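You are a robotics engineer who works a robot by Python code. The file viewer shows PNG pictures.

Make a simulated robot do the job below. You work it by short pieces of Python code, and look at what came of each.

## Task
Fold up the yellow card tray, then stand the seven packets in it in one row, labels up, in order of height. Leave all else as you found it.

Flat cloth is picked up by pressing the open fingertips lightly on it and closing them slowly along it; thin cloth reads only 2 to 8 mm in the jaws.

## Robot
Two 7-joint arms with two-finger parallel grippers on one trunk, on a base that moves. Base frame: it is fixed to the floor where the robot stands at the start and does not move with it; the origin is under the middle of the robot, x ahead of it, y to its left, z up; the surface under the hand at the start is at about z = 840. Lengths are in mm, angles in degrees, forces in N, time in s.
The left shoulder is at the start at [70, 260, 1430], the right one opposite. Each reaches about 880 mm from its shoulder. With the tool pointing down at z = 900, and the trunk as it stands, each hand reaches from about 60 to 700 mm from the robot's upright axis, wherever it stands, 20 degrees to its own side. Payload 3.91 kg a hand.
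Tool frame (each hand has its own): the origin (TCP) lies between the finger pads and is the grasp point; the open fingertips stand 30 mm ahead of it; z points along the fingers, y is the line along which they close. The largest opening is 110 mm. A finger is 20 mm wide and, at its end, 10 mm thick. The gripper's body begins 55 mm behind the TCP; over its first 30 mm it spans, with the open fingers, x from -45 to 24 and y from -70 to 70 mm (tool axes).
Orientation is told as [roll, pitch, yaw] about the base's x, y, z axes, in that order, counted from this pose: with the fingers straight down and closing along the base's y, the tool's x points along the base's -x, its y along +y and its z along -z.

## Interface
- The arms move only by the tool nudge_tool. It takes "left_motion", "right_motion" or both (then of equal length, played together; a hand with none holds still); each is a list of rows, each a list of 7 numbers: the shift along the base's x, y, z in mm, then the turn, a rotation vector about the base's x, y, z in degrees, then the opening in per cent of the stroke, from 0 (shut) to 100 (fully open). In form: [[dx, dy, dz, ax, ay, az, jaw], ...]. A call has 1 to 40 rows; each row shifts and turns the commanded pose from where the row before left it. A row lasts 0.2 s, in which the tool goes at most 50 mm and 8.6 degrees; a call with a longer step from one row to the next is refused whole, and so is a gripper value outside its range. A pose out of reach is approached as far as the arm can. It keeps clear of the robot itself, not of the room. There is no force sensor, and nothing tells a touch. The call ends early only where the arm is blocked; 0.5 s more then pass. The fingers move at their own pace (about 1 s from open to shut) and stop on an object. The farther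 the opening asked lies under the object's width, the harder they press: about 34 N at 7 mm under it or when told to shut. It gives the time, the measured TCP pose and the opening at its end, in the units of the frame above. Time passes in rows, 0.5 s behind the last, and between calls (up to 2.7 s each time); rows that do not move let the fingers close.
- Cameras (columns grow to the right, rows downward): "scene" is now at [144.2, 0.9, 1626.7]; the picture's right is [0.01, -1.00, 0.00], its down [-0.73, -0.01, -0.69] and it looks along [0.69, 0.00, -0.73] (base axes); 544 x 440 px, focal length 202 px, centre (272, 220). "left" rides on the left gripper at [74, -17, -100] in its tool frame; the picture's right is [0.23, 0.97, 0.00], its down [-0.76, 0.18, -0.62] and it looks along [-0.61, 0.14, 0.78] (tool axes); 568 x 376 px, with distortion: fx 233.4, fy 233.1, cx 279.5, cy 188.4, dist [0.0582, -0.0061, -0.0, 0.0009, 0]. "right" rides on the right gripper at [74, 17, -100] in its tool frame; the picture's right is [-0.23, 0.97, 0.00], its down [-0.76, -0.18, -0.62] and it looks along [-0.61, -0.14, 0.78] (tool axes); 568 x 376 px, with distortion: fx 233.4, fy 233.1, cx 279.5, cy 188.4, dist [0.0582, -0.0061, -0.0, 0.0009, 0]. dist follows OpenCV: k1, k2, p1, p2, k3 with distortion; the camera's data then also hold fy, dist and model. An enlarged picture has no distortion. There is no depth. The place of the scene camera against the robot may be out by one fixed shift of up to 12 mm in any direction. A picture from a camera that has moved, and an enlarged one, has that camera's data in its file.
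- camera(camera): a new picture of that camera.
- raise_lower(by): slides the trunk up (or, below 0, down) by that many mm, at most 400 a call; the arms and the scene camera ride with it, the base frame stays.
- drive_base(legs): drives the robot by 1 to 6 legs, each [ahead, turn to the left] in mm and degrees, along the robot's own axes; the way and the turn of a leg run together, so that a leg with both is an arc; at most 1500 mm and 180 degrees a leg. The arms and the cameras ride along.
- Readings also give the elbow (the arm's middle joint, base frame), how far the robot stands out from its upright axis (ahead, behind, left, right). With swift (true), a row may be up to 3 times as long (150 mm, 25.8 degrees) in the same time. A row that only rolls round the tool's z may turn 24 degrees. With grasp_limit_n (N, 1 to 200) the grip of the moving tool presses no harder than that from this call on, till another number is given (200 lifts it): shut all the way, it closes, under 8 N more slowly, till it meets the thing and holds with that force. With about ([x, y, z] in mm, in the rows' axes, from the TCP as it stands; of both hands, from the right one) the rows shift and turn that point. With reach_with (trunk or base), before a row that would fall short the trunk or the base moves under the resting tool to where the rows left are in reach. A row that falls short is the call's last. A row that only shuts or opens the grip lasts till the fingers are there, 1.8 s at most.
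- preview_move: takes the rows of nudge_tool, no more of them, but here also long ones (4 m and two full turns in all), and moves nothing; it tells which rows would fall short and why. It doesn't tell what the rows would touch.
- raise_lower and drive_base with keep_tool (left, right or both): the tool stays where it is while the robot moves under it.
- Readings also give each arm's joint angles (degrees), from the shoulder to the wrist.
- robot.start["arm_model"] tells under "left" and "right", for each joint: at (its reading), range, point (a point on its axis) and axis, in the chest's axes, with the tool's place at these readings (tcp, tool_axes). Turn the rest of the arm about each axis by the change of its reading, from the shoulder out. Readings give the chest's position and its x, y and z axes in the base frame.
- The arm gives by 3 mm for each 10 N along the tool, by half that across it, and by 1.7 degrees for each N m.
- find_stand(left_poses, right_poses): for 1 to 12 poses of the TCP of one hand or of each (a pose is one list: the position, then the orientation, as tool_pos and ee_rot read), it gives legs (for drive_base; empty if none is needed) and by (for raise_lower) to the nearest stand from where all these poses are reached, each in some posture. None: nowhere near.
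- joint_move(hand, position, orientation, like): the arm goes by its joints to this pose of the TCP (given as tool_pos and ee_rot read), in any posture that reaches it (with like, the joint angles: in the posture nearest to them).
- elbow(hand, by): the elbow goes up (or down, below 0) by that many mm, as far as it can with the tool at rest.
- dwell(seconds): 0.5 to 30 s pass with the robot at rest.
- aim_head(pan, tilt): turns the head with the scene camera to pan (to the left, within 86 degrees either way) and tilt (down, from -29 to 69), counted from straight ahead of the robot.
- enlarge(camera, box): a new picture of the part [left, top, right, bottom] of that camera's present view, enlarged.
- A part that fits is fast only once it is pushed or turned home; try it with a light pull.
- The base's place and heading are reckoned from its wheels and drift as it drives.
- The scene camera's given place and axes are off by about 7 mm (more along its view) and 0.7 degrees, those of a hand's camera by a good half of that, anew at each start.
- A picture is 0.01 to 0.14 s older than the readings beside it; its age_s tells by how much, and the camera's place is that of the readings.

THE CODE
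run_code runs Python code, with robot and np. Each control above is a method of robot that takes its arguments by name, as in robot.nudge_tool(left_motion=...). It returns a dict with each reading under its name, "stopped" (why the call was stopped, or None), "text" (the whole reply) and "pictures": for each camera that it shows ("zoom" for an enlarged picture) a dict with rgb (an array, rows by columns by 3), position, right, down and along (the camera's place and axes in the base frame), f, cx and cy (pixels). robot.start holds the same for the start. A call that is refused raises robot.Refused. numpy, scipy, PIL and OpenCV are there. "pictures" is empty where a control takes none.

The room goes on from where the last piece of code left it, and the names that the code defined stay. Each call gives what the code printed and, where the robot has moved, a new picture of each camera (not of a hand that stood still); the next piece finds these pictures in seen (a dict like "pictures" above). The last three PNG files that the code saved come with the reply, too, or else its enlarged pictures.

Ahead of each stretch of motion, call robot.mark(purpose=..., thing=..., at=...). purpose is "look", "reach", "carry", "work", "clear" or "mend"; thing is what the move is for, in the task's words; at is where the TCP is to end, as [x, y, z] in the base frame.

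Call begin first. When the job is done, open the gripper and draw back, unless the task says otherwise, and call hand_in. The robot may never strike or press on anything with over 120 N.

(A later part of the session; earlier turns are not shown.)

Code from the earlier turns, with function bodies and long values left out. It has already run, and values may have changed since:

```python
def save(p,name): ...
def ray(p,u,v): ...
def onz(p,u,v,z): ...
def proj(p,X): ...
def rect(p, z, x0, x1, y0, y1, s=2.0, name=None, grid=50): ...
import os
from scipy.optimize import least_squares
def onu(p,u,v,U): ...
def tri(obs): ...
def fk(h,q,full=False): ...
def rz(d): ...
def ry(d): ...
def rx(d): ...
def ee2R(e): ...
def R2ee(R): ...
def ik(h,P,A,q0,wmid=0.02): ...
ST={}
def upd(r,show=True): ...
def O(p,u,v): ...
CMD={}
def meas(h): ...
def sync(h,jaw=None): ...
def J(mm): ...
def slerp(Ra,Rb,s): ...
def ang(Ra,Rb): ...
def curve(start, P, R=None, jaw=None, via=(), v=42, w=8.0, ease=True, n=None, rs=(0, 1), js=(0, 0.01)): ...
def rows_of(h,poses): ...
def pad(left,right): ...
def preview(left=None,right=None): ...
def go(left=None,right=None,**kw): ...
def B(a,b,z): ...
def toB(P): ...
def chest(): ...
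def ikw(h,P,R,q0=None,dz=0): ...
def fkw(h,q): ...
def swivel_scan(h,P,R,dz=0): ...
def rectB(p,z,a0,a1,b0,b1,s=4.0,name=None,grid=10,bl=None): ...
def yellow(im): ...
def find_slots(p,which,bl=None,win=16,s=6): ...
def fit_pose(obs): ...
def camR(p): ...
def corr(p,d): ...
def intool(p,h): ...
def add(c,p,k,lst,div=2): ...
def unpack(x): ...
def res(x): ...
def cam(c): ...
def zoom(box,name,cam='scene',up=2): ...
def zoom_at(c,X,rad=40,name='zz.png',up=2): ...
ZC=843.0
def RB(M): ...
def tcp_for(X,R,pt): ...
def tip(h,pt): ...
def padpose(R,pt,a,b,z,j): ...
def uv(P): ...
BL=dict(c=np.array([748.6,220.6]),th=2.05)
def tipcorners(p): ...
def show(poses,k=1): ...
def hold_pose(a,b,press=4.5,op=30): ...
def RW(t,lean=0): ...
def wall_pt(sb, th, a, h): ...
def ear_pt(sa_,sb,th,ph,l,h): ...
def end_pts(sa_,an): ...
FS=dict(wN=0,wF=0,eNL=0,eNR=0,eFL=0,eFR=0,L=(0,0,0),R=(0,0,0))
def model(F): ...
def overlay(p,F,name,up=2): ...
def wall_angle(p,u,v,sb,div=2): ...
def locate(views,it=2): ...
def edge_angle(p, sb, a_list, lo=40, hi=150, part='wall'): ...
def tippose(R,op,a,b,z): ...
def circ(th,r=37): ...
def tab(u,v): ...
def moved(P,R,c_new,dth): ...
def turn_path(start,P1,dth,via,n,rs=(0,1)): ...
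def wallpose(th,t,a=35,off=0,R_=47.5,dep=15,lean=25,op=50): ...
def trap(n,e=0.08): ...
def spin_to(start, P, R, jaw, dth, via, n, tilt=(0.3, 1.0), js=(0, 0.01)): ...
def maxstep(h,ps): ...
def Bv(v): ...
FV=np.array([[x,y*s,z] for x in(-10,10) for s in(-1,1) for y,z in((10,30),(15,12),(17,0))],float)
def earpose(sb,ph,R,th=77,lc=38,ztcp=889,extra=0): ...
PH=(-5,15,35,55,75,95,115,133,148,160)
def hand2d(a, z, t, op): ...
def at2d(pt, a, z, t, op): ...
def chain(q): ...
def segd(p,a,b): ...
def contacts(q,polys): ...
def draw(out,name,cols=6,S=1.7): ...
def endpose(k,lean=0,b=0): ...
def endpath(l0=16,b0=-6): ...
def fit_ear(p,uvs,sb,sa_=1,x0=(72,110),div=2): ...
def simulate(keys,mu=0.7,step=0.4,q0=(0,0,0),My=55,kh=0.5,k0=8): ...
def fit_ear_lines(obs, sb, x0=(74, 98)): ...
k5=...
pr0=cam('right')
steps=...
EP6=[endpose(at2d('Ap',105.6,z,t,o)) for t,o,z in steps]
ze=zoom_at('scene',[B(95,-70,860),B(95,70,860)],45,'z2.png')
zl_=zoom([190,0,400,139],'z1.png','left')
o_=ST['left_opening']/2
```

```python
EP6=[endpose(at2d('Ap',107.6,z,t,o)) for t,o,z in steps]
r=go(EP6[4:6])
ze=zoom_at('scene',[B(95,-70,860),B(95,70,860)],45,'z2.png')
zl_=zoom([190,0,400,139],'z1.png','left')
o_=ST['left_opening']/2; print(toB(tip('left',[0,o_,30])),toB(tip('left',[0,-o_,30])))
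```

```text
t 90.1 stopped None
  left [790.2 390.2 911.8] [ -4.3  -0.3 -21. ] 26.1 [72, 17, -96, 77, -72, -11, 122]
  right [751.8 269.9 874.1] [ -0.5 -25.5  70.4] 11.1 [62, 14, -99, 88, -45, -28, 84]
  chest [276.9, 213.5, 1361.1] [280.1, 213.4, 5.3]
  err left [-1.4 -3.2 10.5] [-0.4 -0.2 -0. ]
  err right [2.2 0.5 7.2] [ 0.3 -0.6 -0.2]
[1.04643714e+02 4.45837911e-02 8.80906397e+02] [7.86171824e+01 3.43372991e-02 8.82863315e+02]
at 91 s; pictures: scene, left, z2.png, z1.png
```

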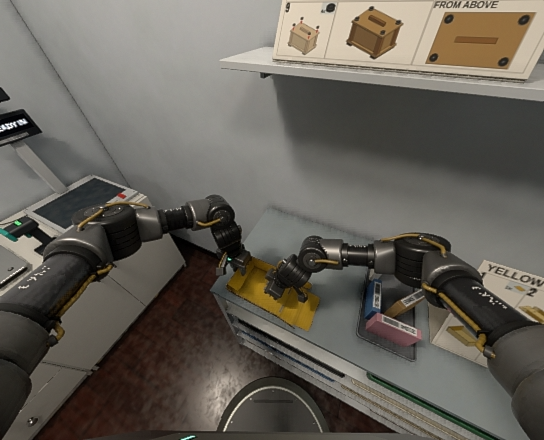

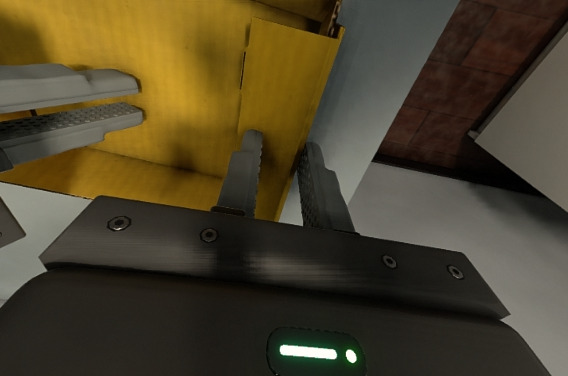

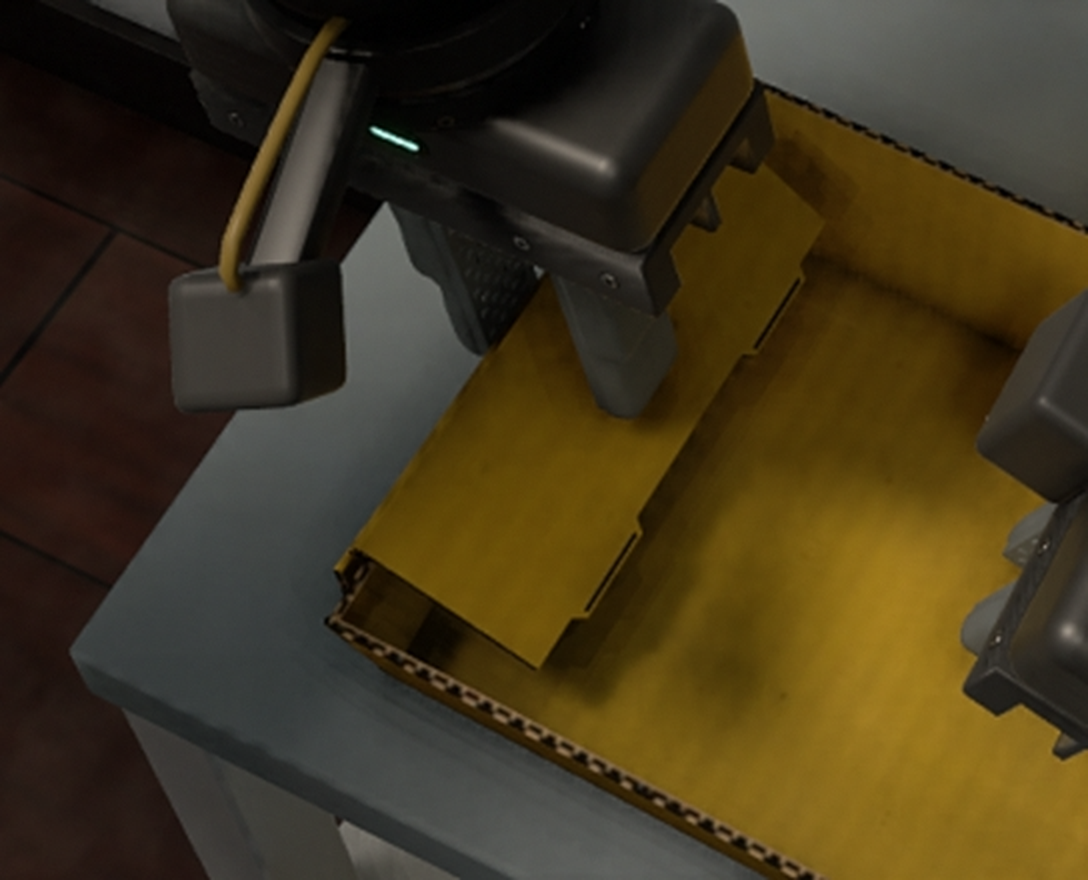

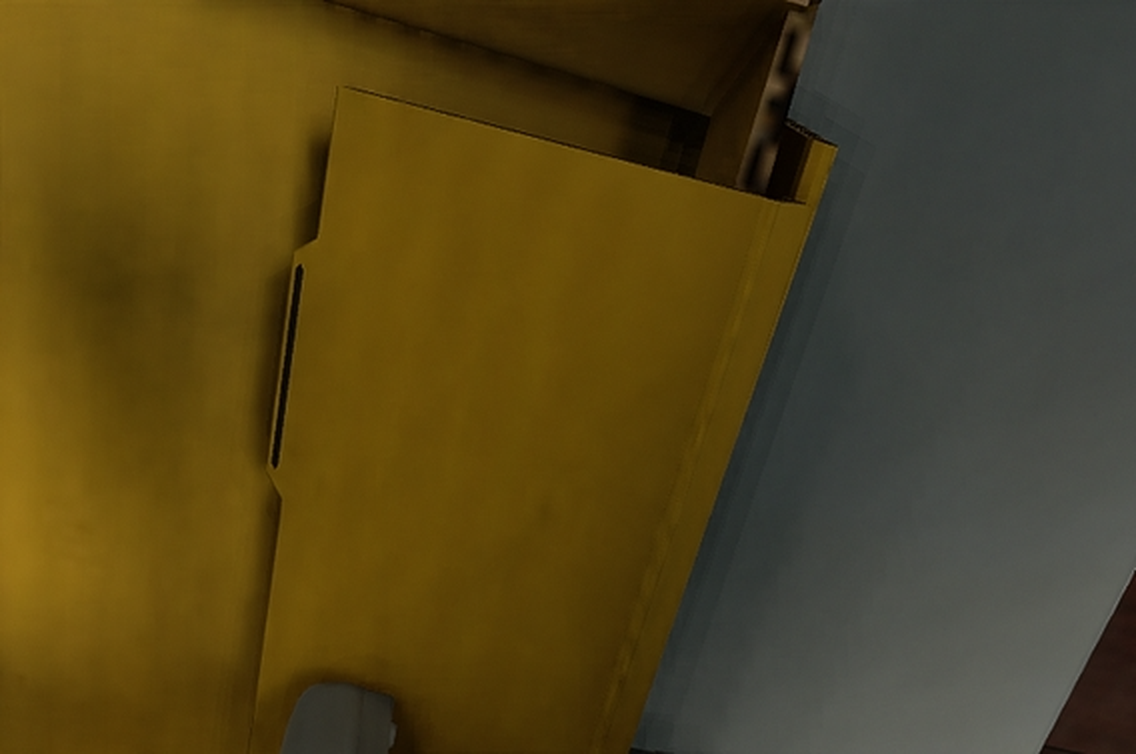

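```python
def earpose(sb,ph,R,th=77,lc=38,ztcp=889,extra=0,sa_=1):
    t=np.radians(th); f=np.radians(ph); n=np.array([0,-sb*np.sin(t),np.cos(t)]); av=np.array([sa_*1.,0,0])
    m=Bv(-av*np.sin(f)+n*np.cos(f)); d=Bv(av*np.cos(f)+n*np.sin(f)); H=B(*wall_pt(sb,th,sa_*99.5,0))
    sup=((FV@R.T)@m).max(); cen=R@np.array([0,0,18.])
    A=np.array([m,d,[0,0,1]]); rhs=np.array([m@H-1-sup+extra,d@H+lc-d@cen,ztcp])
    return [np.linalg.solve(A,rhs),R,0]
Rr=RB(rx(20)@rz(90))
s1=earpose(-1,-10,Rr,extra=-9,sa_=-1); e1=[earpose(-1,ph,Rr,sa_=-1) for ph in PH]
st=CMD['right']
pr=curve(st,s1[0],Rr,0,via=[st[0]+[0,0,95],B(-120,-110,975),s1[0]+[0,0,55]],v=27,js=(0.15,0.2))
pl=curve(CMD['left'],CMD['left'][0]+Bv([-1,0,5]),n=2,ease=False)
show(pr); print(maxstep('right',pr+e1))
rr=preview(pl,pr+e1)
if 'every row is in reach' in rr['text']:
    robot.mark(purpose='reach',thing='yellow card tray, ears',at=s1[0].tolist())
    r=go(pl,pr)
    FS.update(L=(88,35,80),eNR=-8,eFR=-8)
    locate([('right',[(-1,1),(-1,-1)]),('scene',[(-1,1),(-1,-1)])]) if False else None
    ze=zoom([175,225,335,355],'z2.png'); overlay(ze,FS,'z2.png'); overlay(cam('right'),FS,'z1.png')
```

```text
tcp [-34.   5. 879.] low [-30.1  20.4 847.6] j 11
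  tcp [-39.  -2. 902.] low [-35.   14.3 870.7] j 11
  tcp [-48. -13. 922.] low [-44.3  -1.6 890. ] j 3
  tcp [-60. -28. 936.] low [-56.6 -18.5 904.7] j 0
  tcp [-74. -46. 946.] low [-70.9 -35.8 914.5] j 0
  tcp [-89. -64. 951.] low [-86.5 -54.  919.7] j 0
  tcp [-105.  -82.  951.] low [-102.9  -72.3  919.4] j 0
  tcp [-121.  -99.  943.] low [-119.1  -88.9  911.4] j 0
  tcp [-133. -109.  925.] low [-131.2  -99.5  893.3] j 0
  tcp [-137. -112.  901.] low [-136.1 -102.4  869.6] j 0
  tcp [-138. -113.  889.] low [-136.7 -112.6  857.4] j 0
(np.float64(24.4), np.float64(0.74))
21 rows: every row is in reach
t 93.5 stopped None
  left [792.  391.7 908.4] [ -3.9  -0.1 -21. ] 26.2 [72, 17, -96, 77, -72, -12, 123]
  right [605.1 213.6 887.9] [ -0.2 -20.1  69.1] 0.1 [58, 16, -104, 117, -62, -48, 114]
  chest [280.8, 214.9, 1359.4] [280.1, 213.4, 5.3]
  err left [ 0.8 -0.8  2.1] [ 0.1 -0.1  0. ]
  err right [ 2.8 -0.9 -1.1] [ 0.  -0.2  0. ]
at 94 s; pictures: scene, right, left, z2.png, z1.png
```

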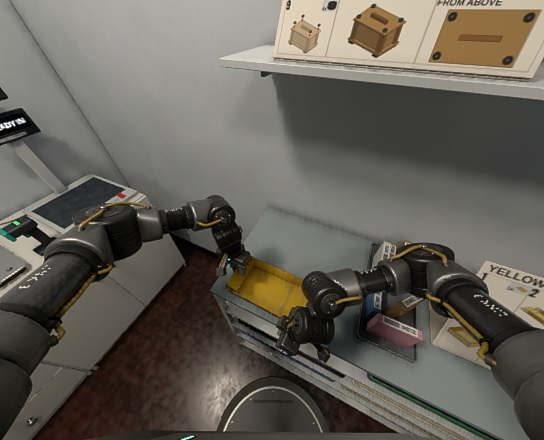

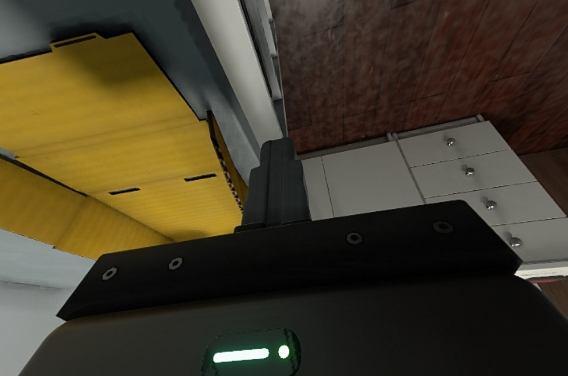

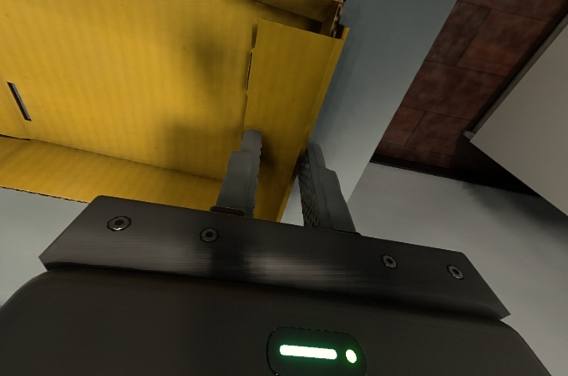

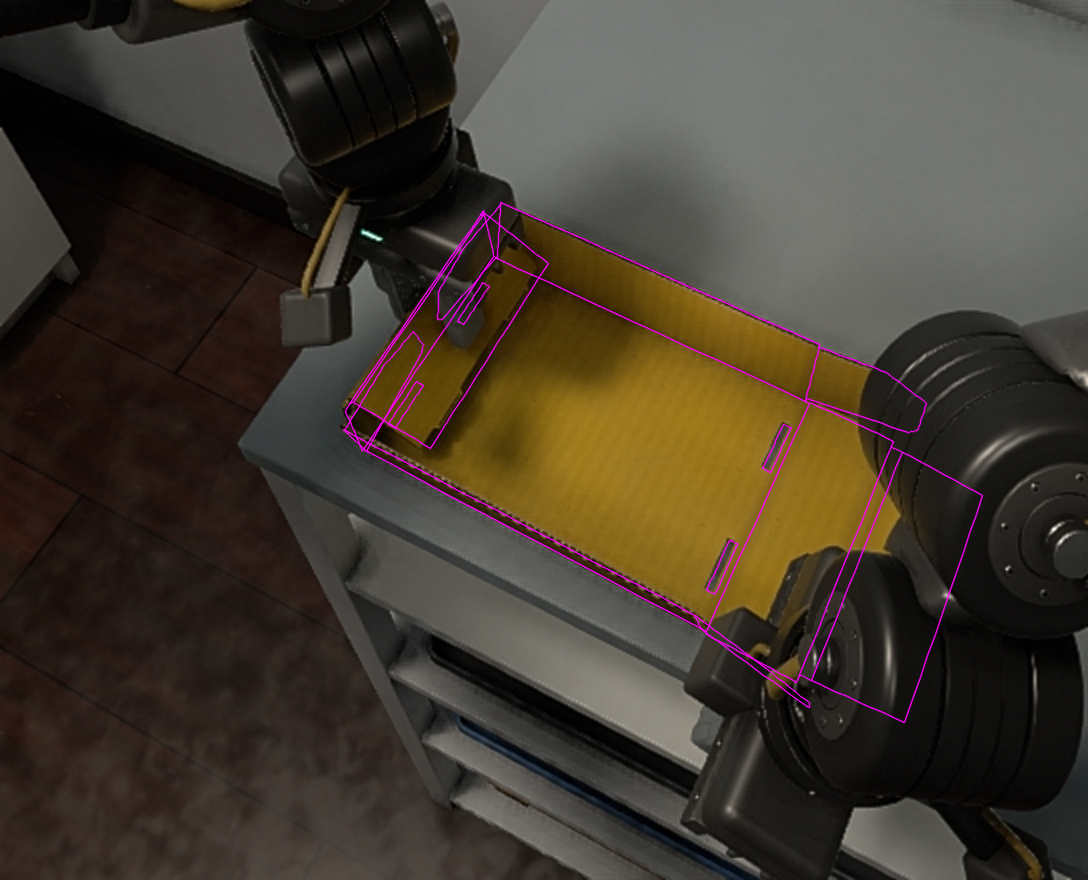

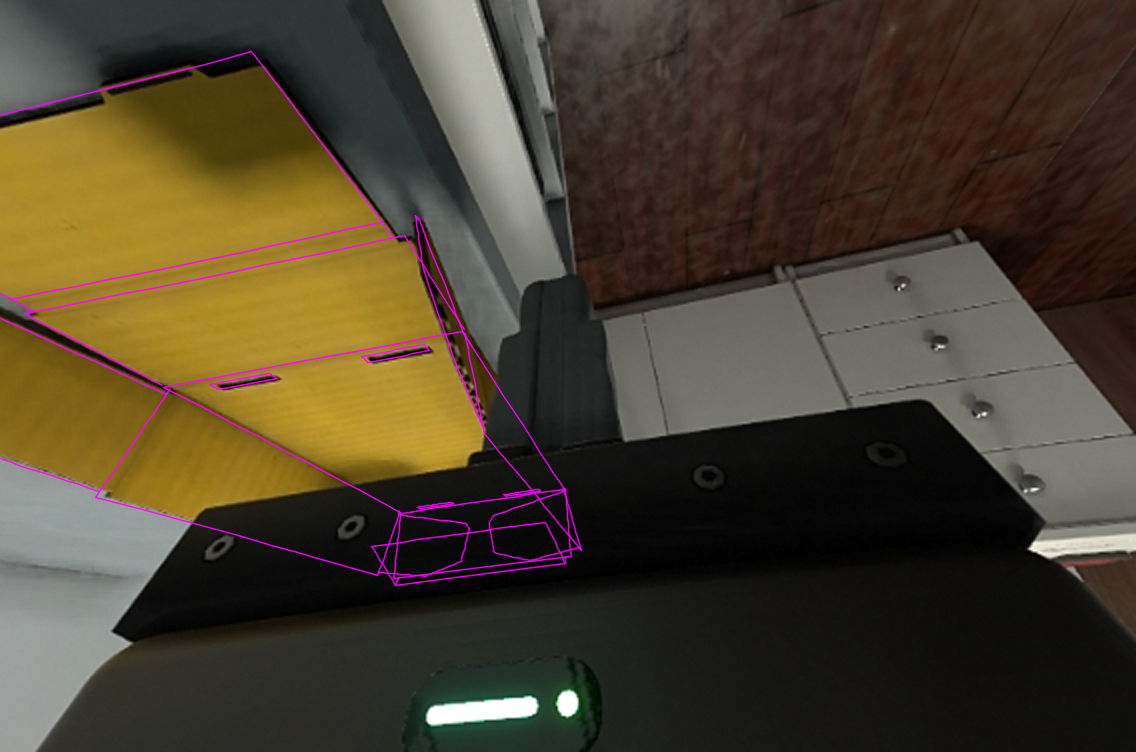

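```python
ze=zoom_at('scene',[B(95,-70,860),B(95,70,860)],45,'z2.png')
zl_=zoom([190,0,400,139],'z1.png','left')
o_=ST['left_opening']/2; print(toB(tip('left',[0,o_,30])),toB(tip('left',[0,-o_,30])))
blk=dict(BL); locate([('right',[(-1,1),(-1,-1)]),('scene',[(-1,1),(-1,-1)])],it=1); print(blk); BL.update(blk)
os.utime('z2.png');os.utime('z1.png')
```

```text
[106.95444848   1.07951032 877.57851827] [ 80.81512038   1.07640014 879.36051617]
   slot -1 1 [-94.9  33.2   5.2  28. ]
   slot -1 -1 [-94.6 -36.2   5.7  27.7]
   slot -1 1 [-95.5  35.2   4.8  27.8]
   slot -1 -1 [-95.3 -34.7   5.   27.8]
  pose [756.9 303.7] -21.23 scale 1.005
{'c': array([756.66587833, 302.51365455]), 'th': -21.0}
at 94 s; pictures: zz.png, z1.png, z2.png
```

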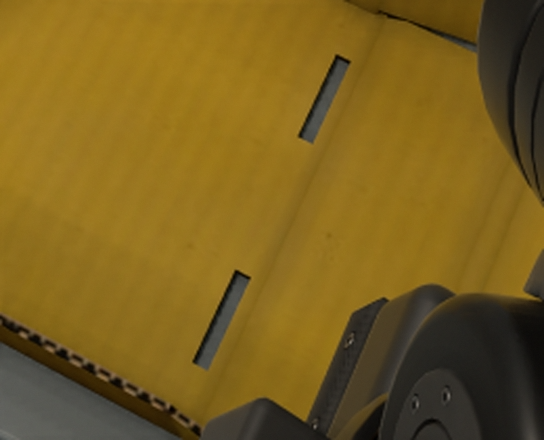

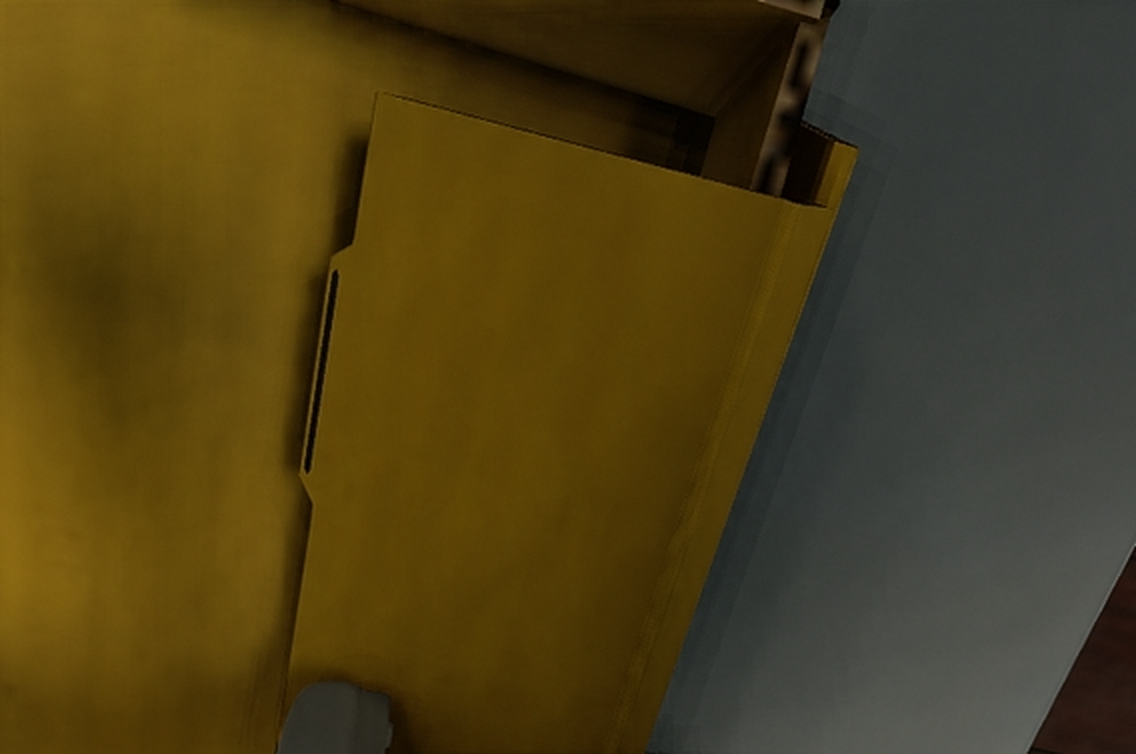

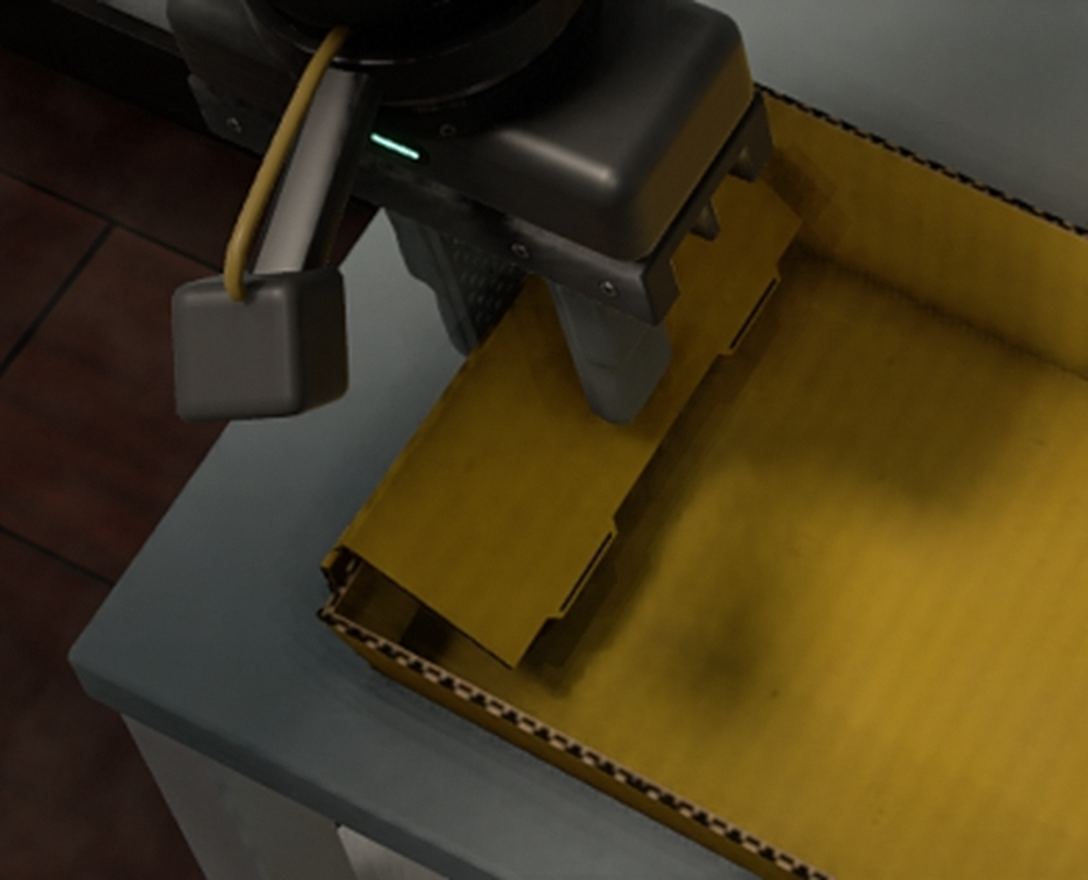

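```python
BL.update(c=np.array([756.9,303.6]),th=-21.1)
sync('right',0)
e1=[earpose(-1,ph,Rr,th=80,sa_=-1) for ph in PH]
s2=earpose(1,-10,Rr,extra=-9,sa_=-1)
pr=e1+curve(e1[-1],s2[0],Rr,0,via=[B(-108,-22,905),B(-120,20,960),B(-135,112,965),s2[0]+[0,0,55]],v=26)
pl=curve(CMD['left'],CMD['left'][0]+[0,0,-3],n=1)
rr=preview(pl,pr)
if 'every row is in reach' in rr['text']:
    robot.mark(purpose='work',thing='yellow card tray, ears',at=e1[-1][0].tolist())
    r=go(pl,pr)
    FS.update(L=(86,30,100),eNR=80,wN=79)
    locate([('right',[(-1,1)]),('scene',[(-1,1),(-1,-1)])],it=1)
    ze=zoom([175,225,335,355],'z2.png'); overlay(ze,FS,'z2.png'); overlay(cam('right'),FS,'z1.png')
```

```text
20 rows: every row is in reach
t 98.0 stopped None
  left [793.1 392.  905.3] [ -3.6  -0.2 -20.9] 25.3 [72, 16, -98, 77, -71, -11, 123]
  right [811.2 133.5 889.1] [  0.2 -19.9  69. ] 0.1 [66, 28, -96, 89, -51, -18, 78]
  chest [280.8, 214.6, 1359.7] [280.1, 213.4, 5.3]
  err left [ 1.9 -0.5  2. ] [ 0.3 -0.3  0.1]
  err right [-1.2 -1.3  0.1] [-0.   0.2  0.1]
   slot -1 1 [-96.3  40.7   5.5  28. ]
   slot -1 1 [-95.8  40.8   5.3  27.8]
code20:30: RuntimeWarning: divide by zero encountered in scalar divide
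  c=Bw.mean(0)-rz(th)[:2,:2]@A.mean(0); print('  pose',c.round(1),round(th,2),'scale',round(np.sqrt((b*b).sum()/(a*a).sum()),3)); return dict(c=c,th=th)
  pose [725.6 295.6] 0.0 scale inf
at 98 s; pictures: scene, right, zz.png, z2.png, z1.png
```

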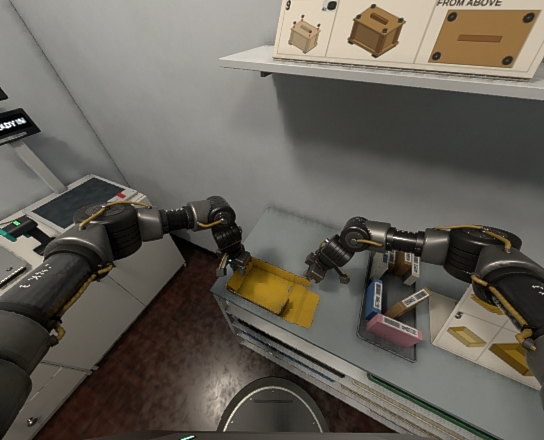

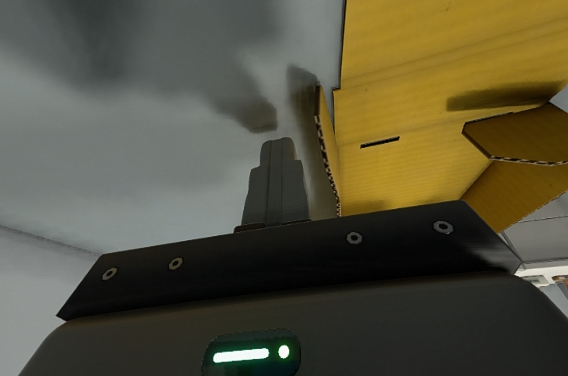

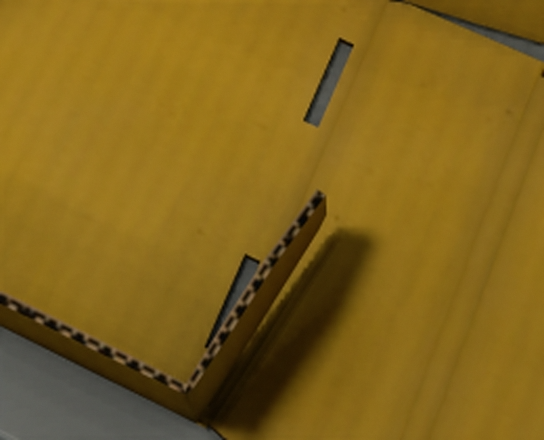

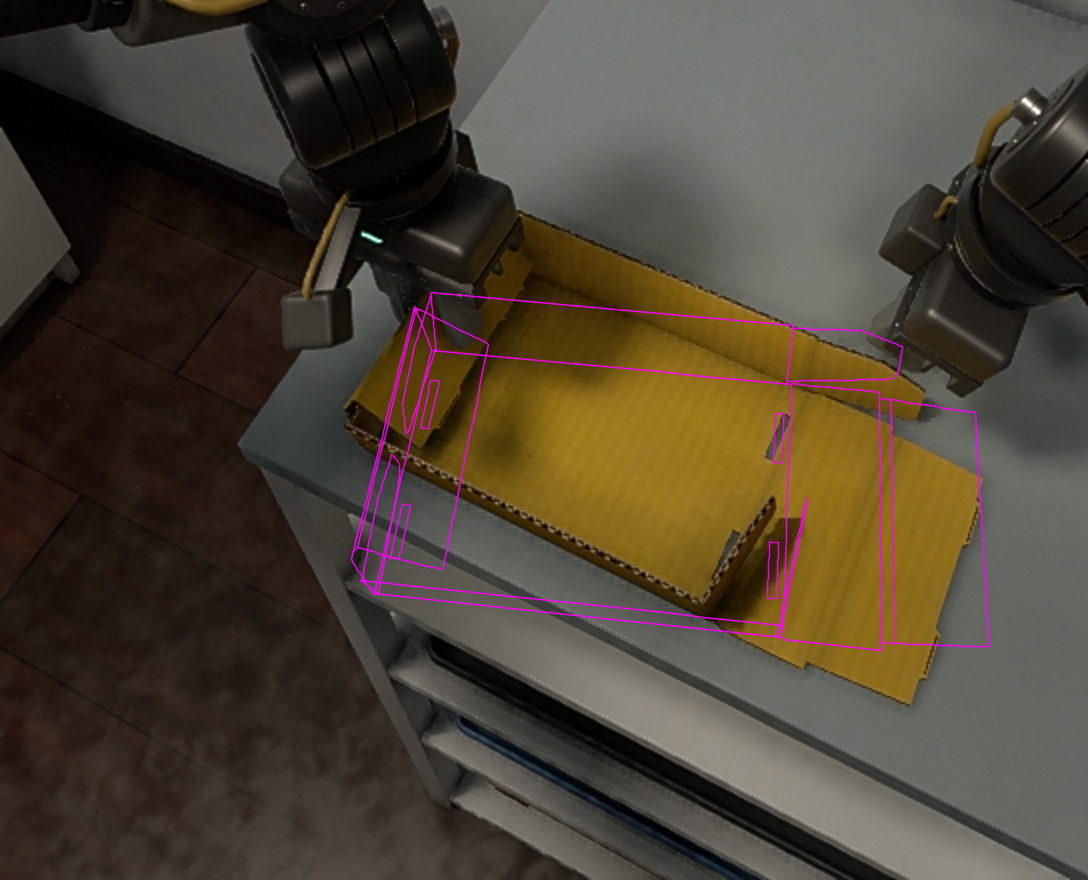

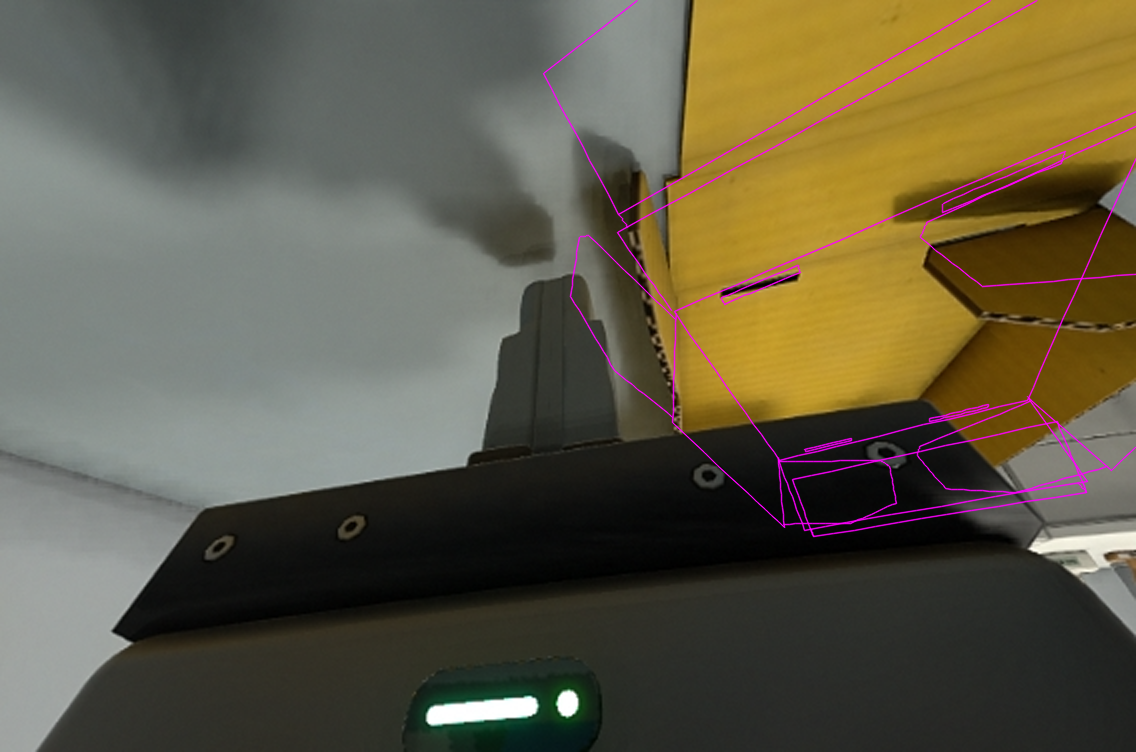

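```python
def fit_pts(obs,x0):
    # obs: (pic,(a,b,z),u,v) in doubled pixels
    def f(x):
        return np.concatenate([proj(p,np.r_[x[:2]+rz(x[2])[:2,:2]@[m[1],m[0]],m[2]])-np.array([u,v])/2 for p,m,u,v in obs])
    r=least_squares(f,x0); BL.update(c=r.x[:2],th=r.x[2]); print('pose',r.x.round(2),np.abs(r.fun).max().round(1))
pr0=cam('right')
fit_pts([(ze,(-203.3,60.4,ZC),983,479),(ze,(-203.3,-60.4,ZC),911,705),(ze,(-151.4,-67.5,ZC),806,667),(ze,(-96.3,35,ZC),777,436),(pr0,(-96.3,35,ZC),761,285),(pr0,(-151.4,67.5,ZC),667,184)],[759,302,-19.4])
FS.update(wN=82,wF=77,eNR=76,L=(87,35,100))
overlay(ze,FS,'z2.png'); overlay(pr0,FS,'z1.png')
zl_=zoom([190,0,400,139],'z3.png','left')
print(wall_angle(ze,550,533,-1),wall_angle(ze,700,282,1))
```

```text
pose [759.46 302.18 -19.42] 1.2
(np.float64(77.9), -20) (np.float64(73.6), -29)
at 98 s; pictures: z2.png, z1.png, z3.png
```

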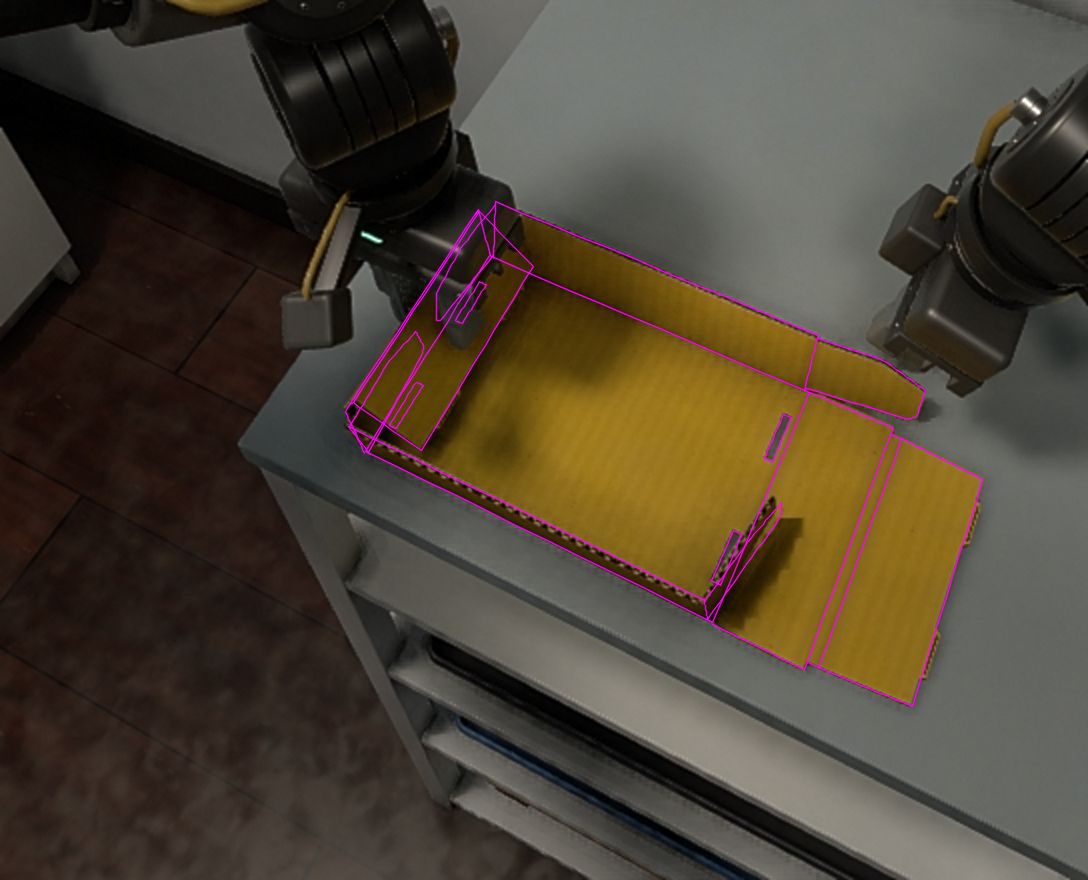

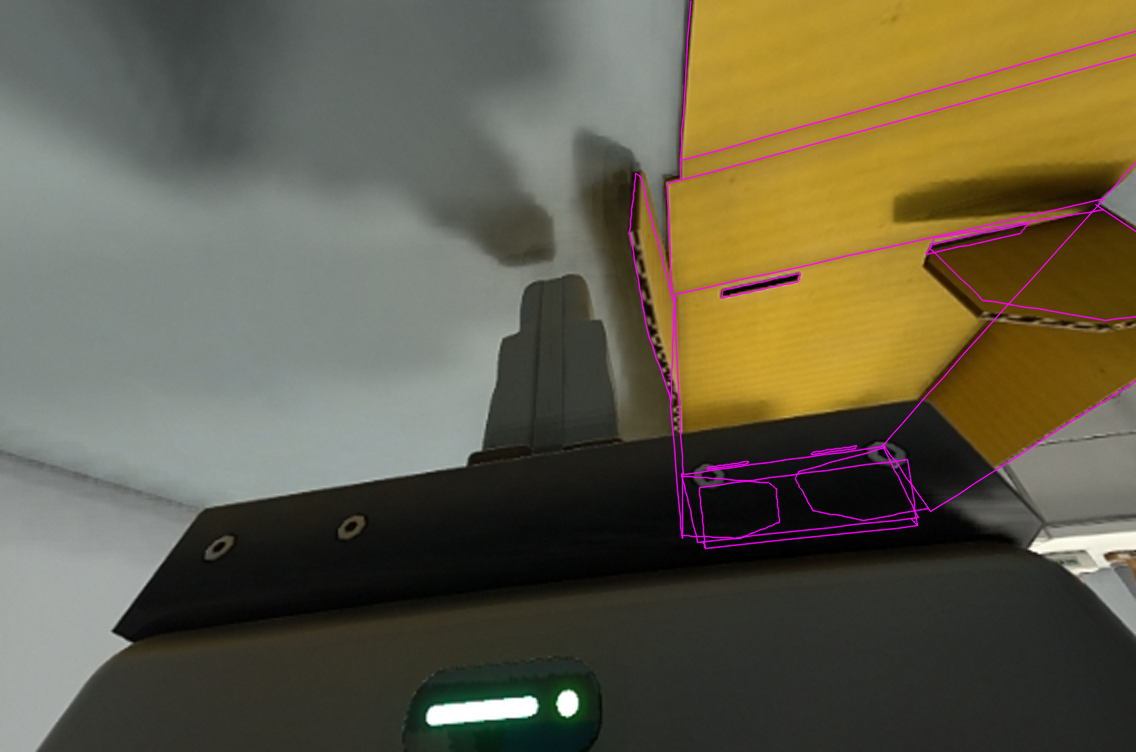

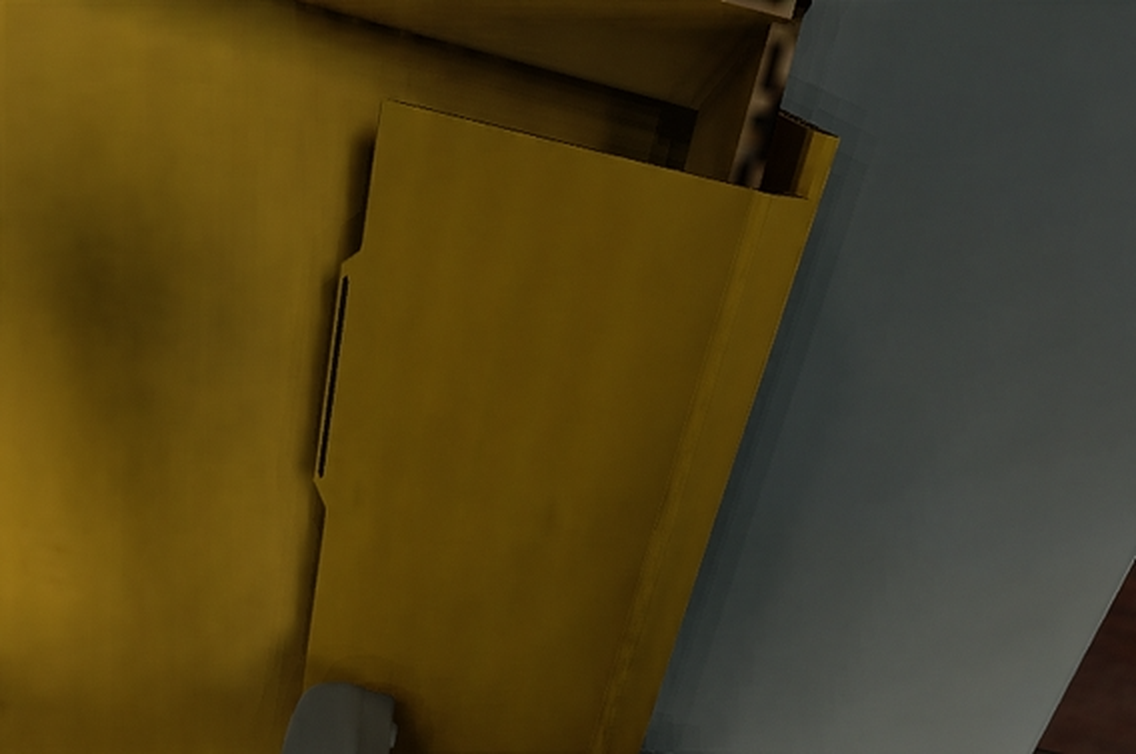

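```python
e2=[earpose(1,ph,Rr,th=78,sa_=-1) for ph in PH]
Rv=RB(rz(90))
Pq=B(-105,-3,931)
pr=e2+curve(e2[-1],Pq,Rv,J(76),via=[B(-112,22,900),B(-108,5,950)],v=16,w=5,js=(0.55,0.6))
show(pr[9:])
rr=preview(None,pr)
if 'every row is in reach' in rr['text']:
    robot.mark(purpose='work',thing='yellow card tray, ears',at=e2[-1][0].tolist())
    r=go(None,pr)
    FS.update(eNR=80,eFR=80,wN=80,wF=78)
    pr0=cam('right')
    ze=zoom([175,225,335,355],'z2.png'); overlay(ze,FS,'z2.png'); overlay(pr0,FS,'z1.png')
    zl_=zoom([190,0,400,139],'z3.png','left')
```

```text
tcp [-76.  44. 889.] low [-74.8  43.5 857.4] j 0
  tcp [-82.  40. 891.] low [-81.   29.9 859.6] j 0
  tcp [-92.  32. 898.] low [-92.7  22.2 866.6] j 0
  tcp [-99.  24. 908.] low [-101.9   14.5  876.4] j 0
  tcp [-104.   17.  919.] low [-108.6    6.6  887.8] j 0
  tcp [-107.    8.  931.] low [-112.7  -39.9  899.6] j 69
  tcp [-106.    0.  935.] low [-114.7  -47.9  904.6] j 69
  tcp [-105.   -3.  931.] low [-95.  35. 901.] j 69
17 rows: every row is in reach
t 101.7 stopped None
  left [792.  391.5 903.1] [ -3.9  -0.3 -21. ] 25.3 [72, 16, -98, 77, -71, -11, 123]
  right [721.4 205.  931. ] [ 0.3  0.  70.3] 76.1 [77, 6, -106, 95, -74, -14, 114]
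  chest [281.0, 215.1, 1359.7] [280.1, 213.4, 5.3]
  err left [ 0.8 -1.  -0.2] [-0.  -0.3  0. ]
  err right [-0.3  0.8  0. ] [ 0.1  0.3 -0.3]
at 102 s; pictures: scene, right, z2.png, z1.png, z3.png
```

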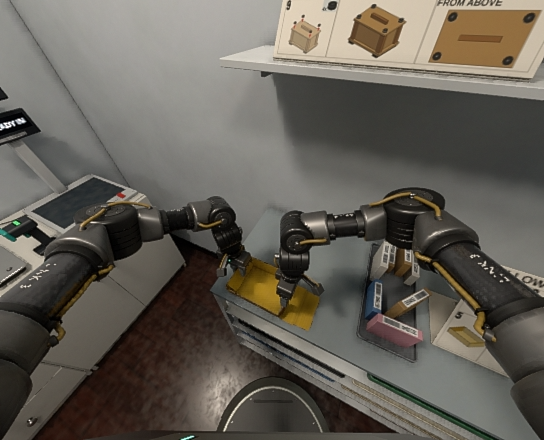

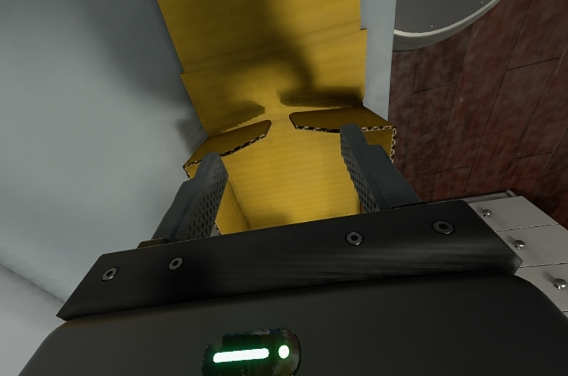

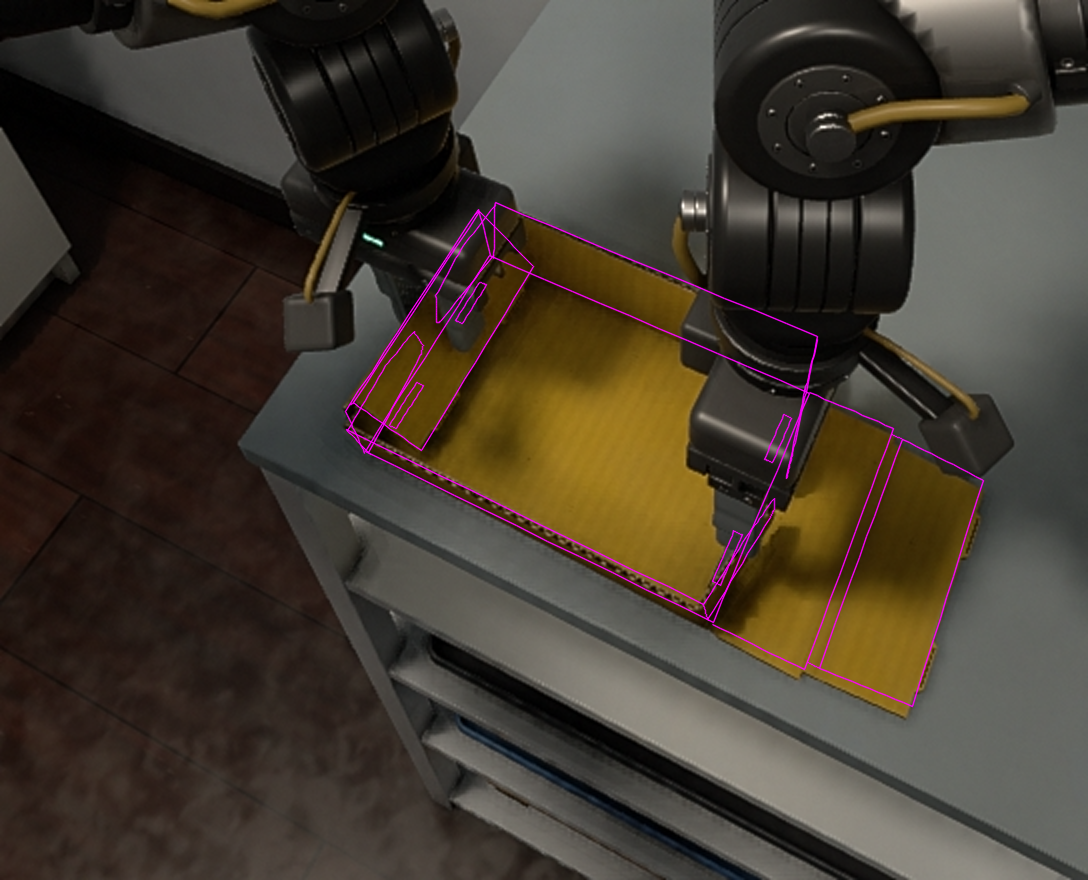

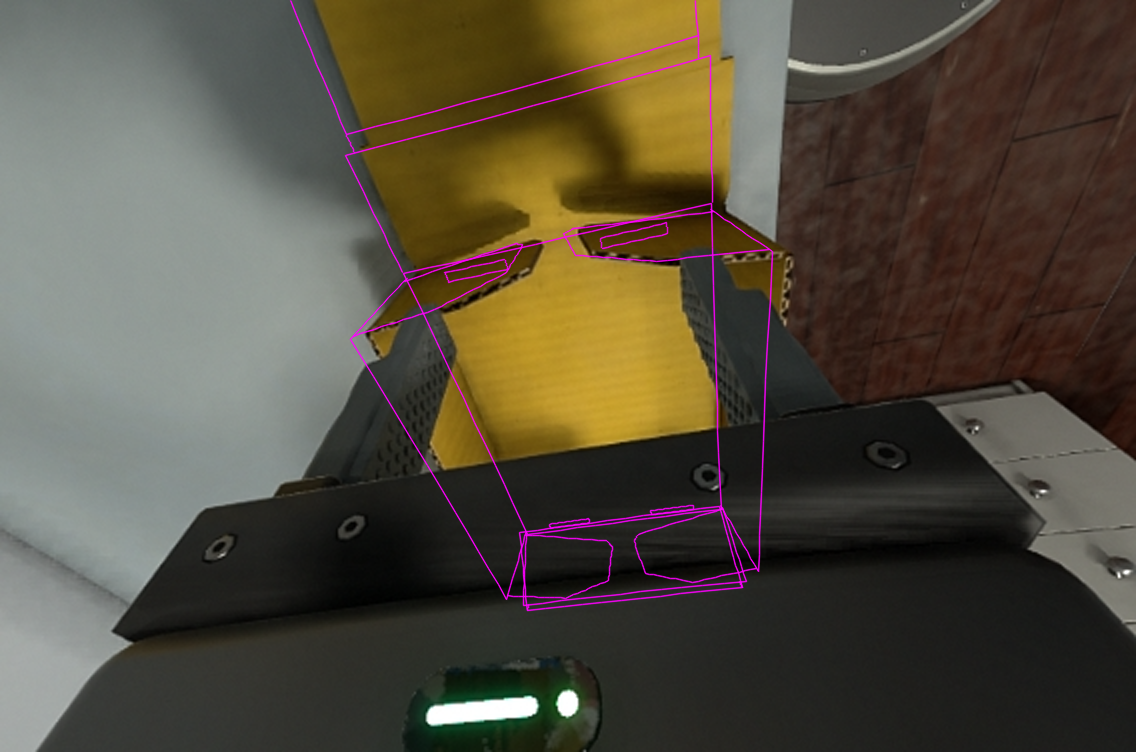

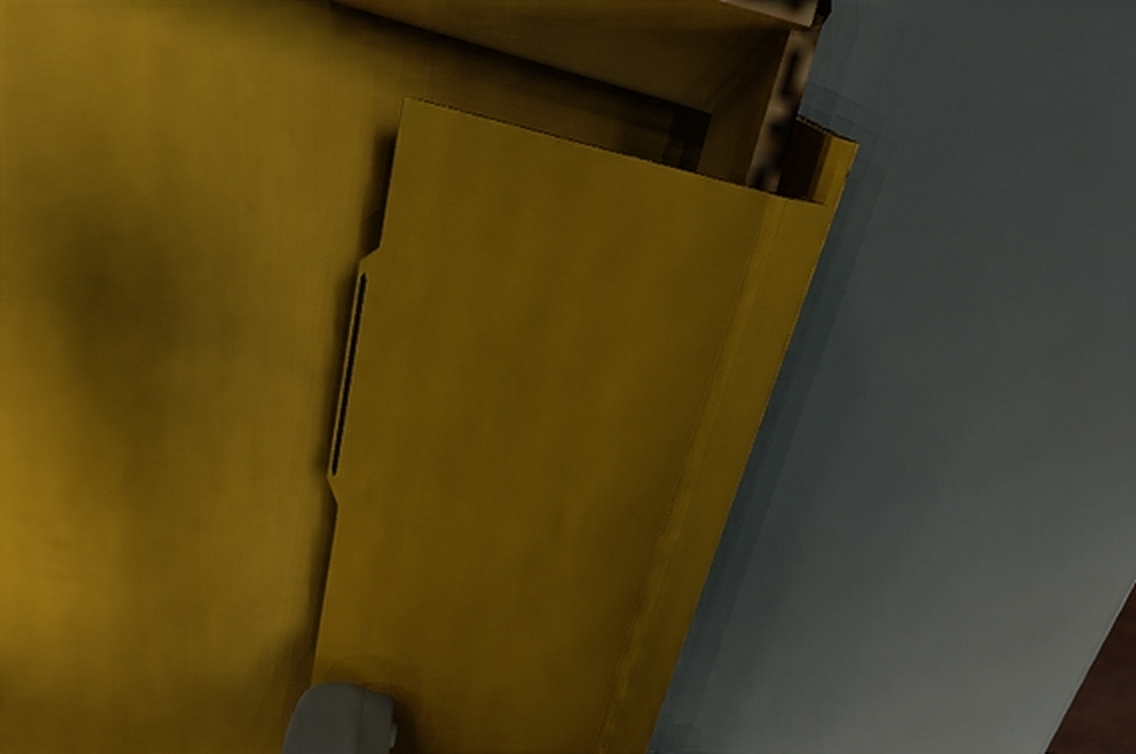

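```python
fit_pts([(ze,(-203.3,-60.4,ZC),908,715),(ze,(-151.4,-67.5,ZC),801,677),(pr0,(-151.4,67.5,ZC),364,147),(pr0,(-151.4,-67.5,ZC),733,58),(ze,(102.3,-66.5,ZC),363,451)],[757,303,-21])
zr=zoom([175,100,405,200],'z3.png','right')
def fit_ear(p,uvs,sb,sa_=1,x0=(78,80),div=2):
    def f(x): return np.concatenate([proj(p,B(*ear_pt(sa_,sb,x[0],x[1],l,h)))-np.array([u,v])/div for l,h,u,v in uvs])
    r=least_squares(f,x0); return r.x.round(1),np.abs(r.fun).max().round(1)
fn=fit_ear(pr0,[(0,46.3,789,254),(61.8,29.6,591,253),(61.8,7,579,236)],-1,-1); ff=fit_ear(pr0,[(0,46.3,369,335),(61.8,29.6,530,271),(61.8,7,543,248)],1,-1)
print(fn,ff)
print(ear_pt(-1,-1,*fn[0],37.2,42.9),ear_pt(-1,1,*ff[0],37.2,42.9))
FS.update(wN=fn[0][0],eNR=fn[0][1],wF=ff[0][0],eFR=ff[0][1]); overlay(zr,FS,'z1.png')
for h in('left','right'):
    o_=ST[h+'_opening']/2; print(h,toB(tip(h,[0,o_,30])),toB(tip(h,[0,-o_,30])))
```

```text
pose [756.54 303.93 -20.48] 3.3
(array([79.5, 80.3]), np.float64(1.3)) (array([81.1, 82.8]), np.float64(1.3))
[-105.76780492  -38.26374687  890.86387859] [-104.16239629   36.67476991  890.09332293]
left [105.01736218   2.83856843 872.30950028] [ 79.7770741    2.60017493 874.03026355]
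right [-105.49433275  -36.50920171  901.19963966] [-104.4593006    39.582716    900.80118281]
at 102 s; pictures: z3.png, z1.png
```

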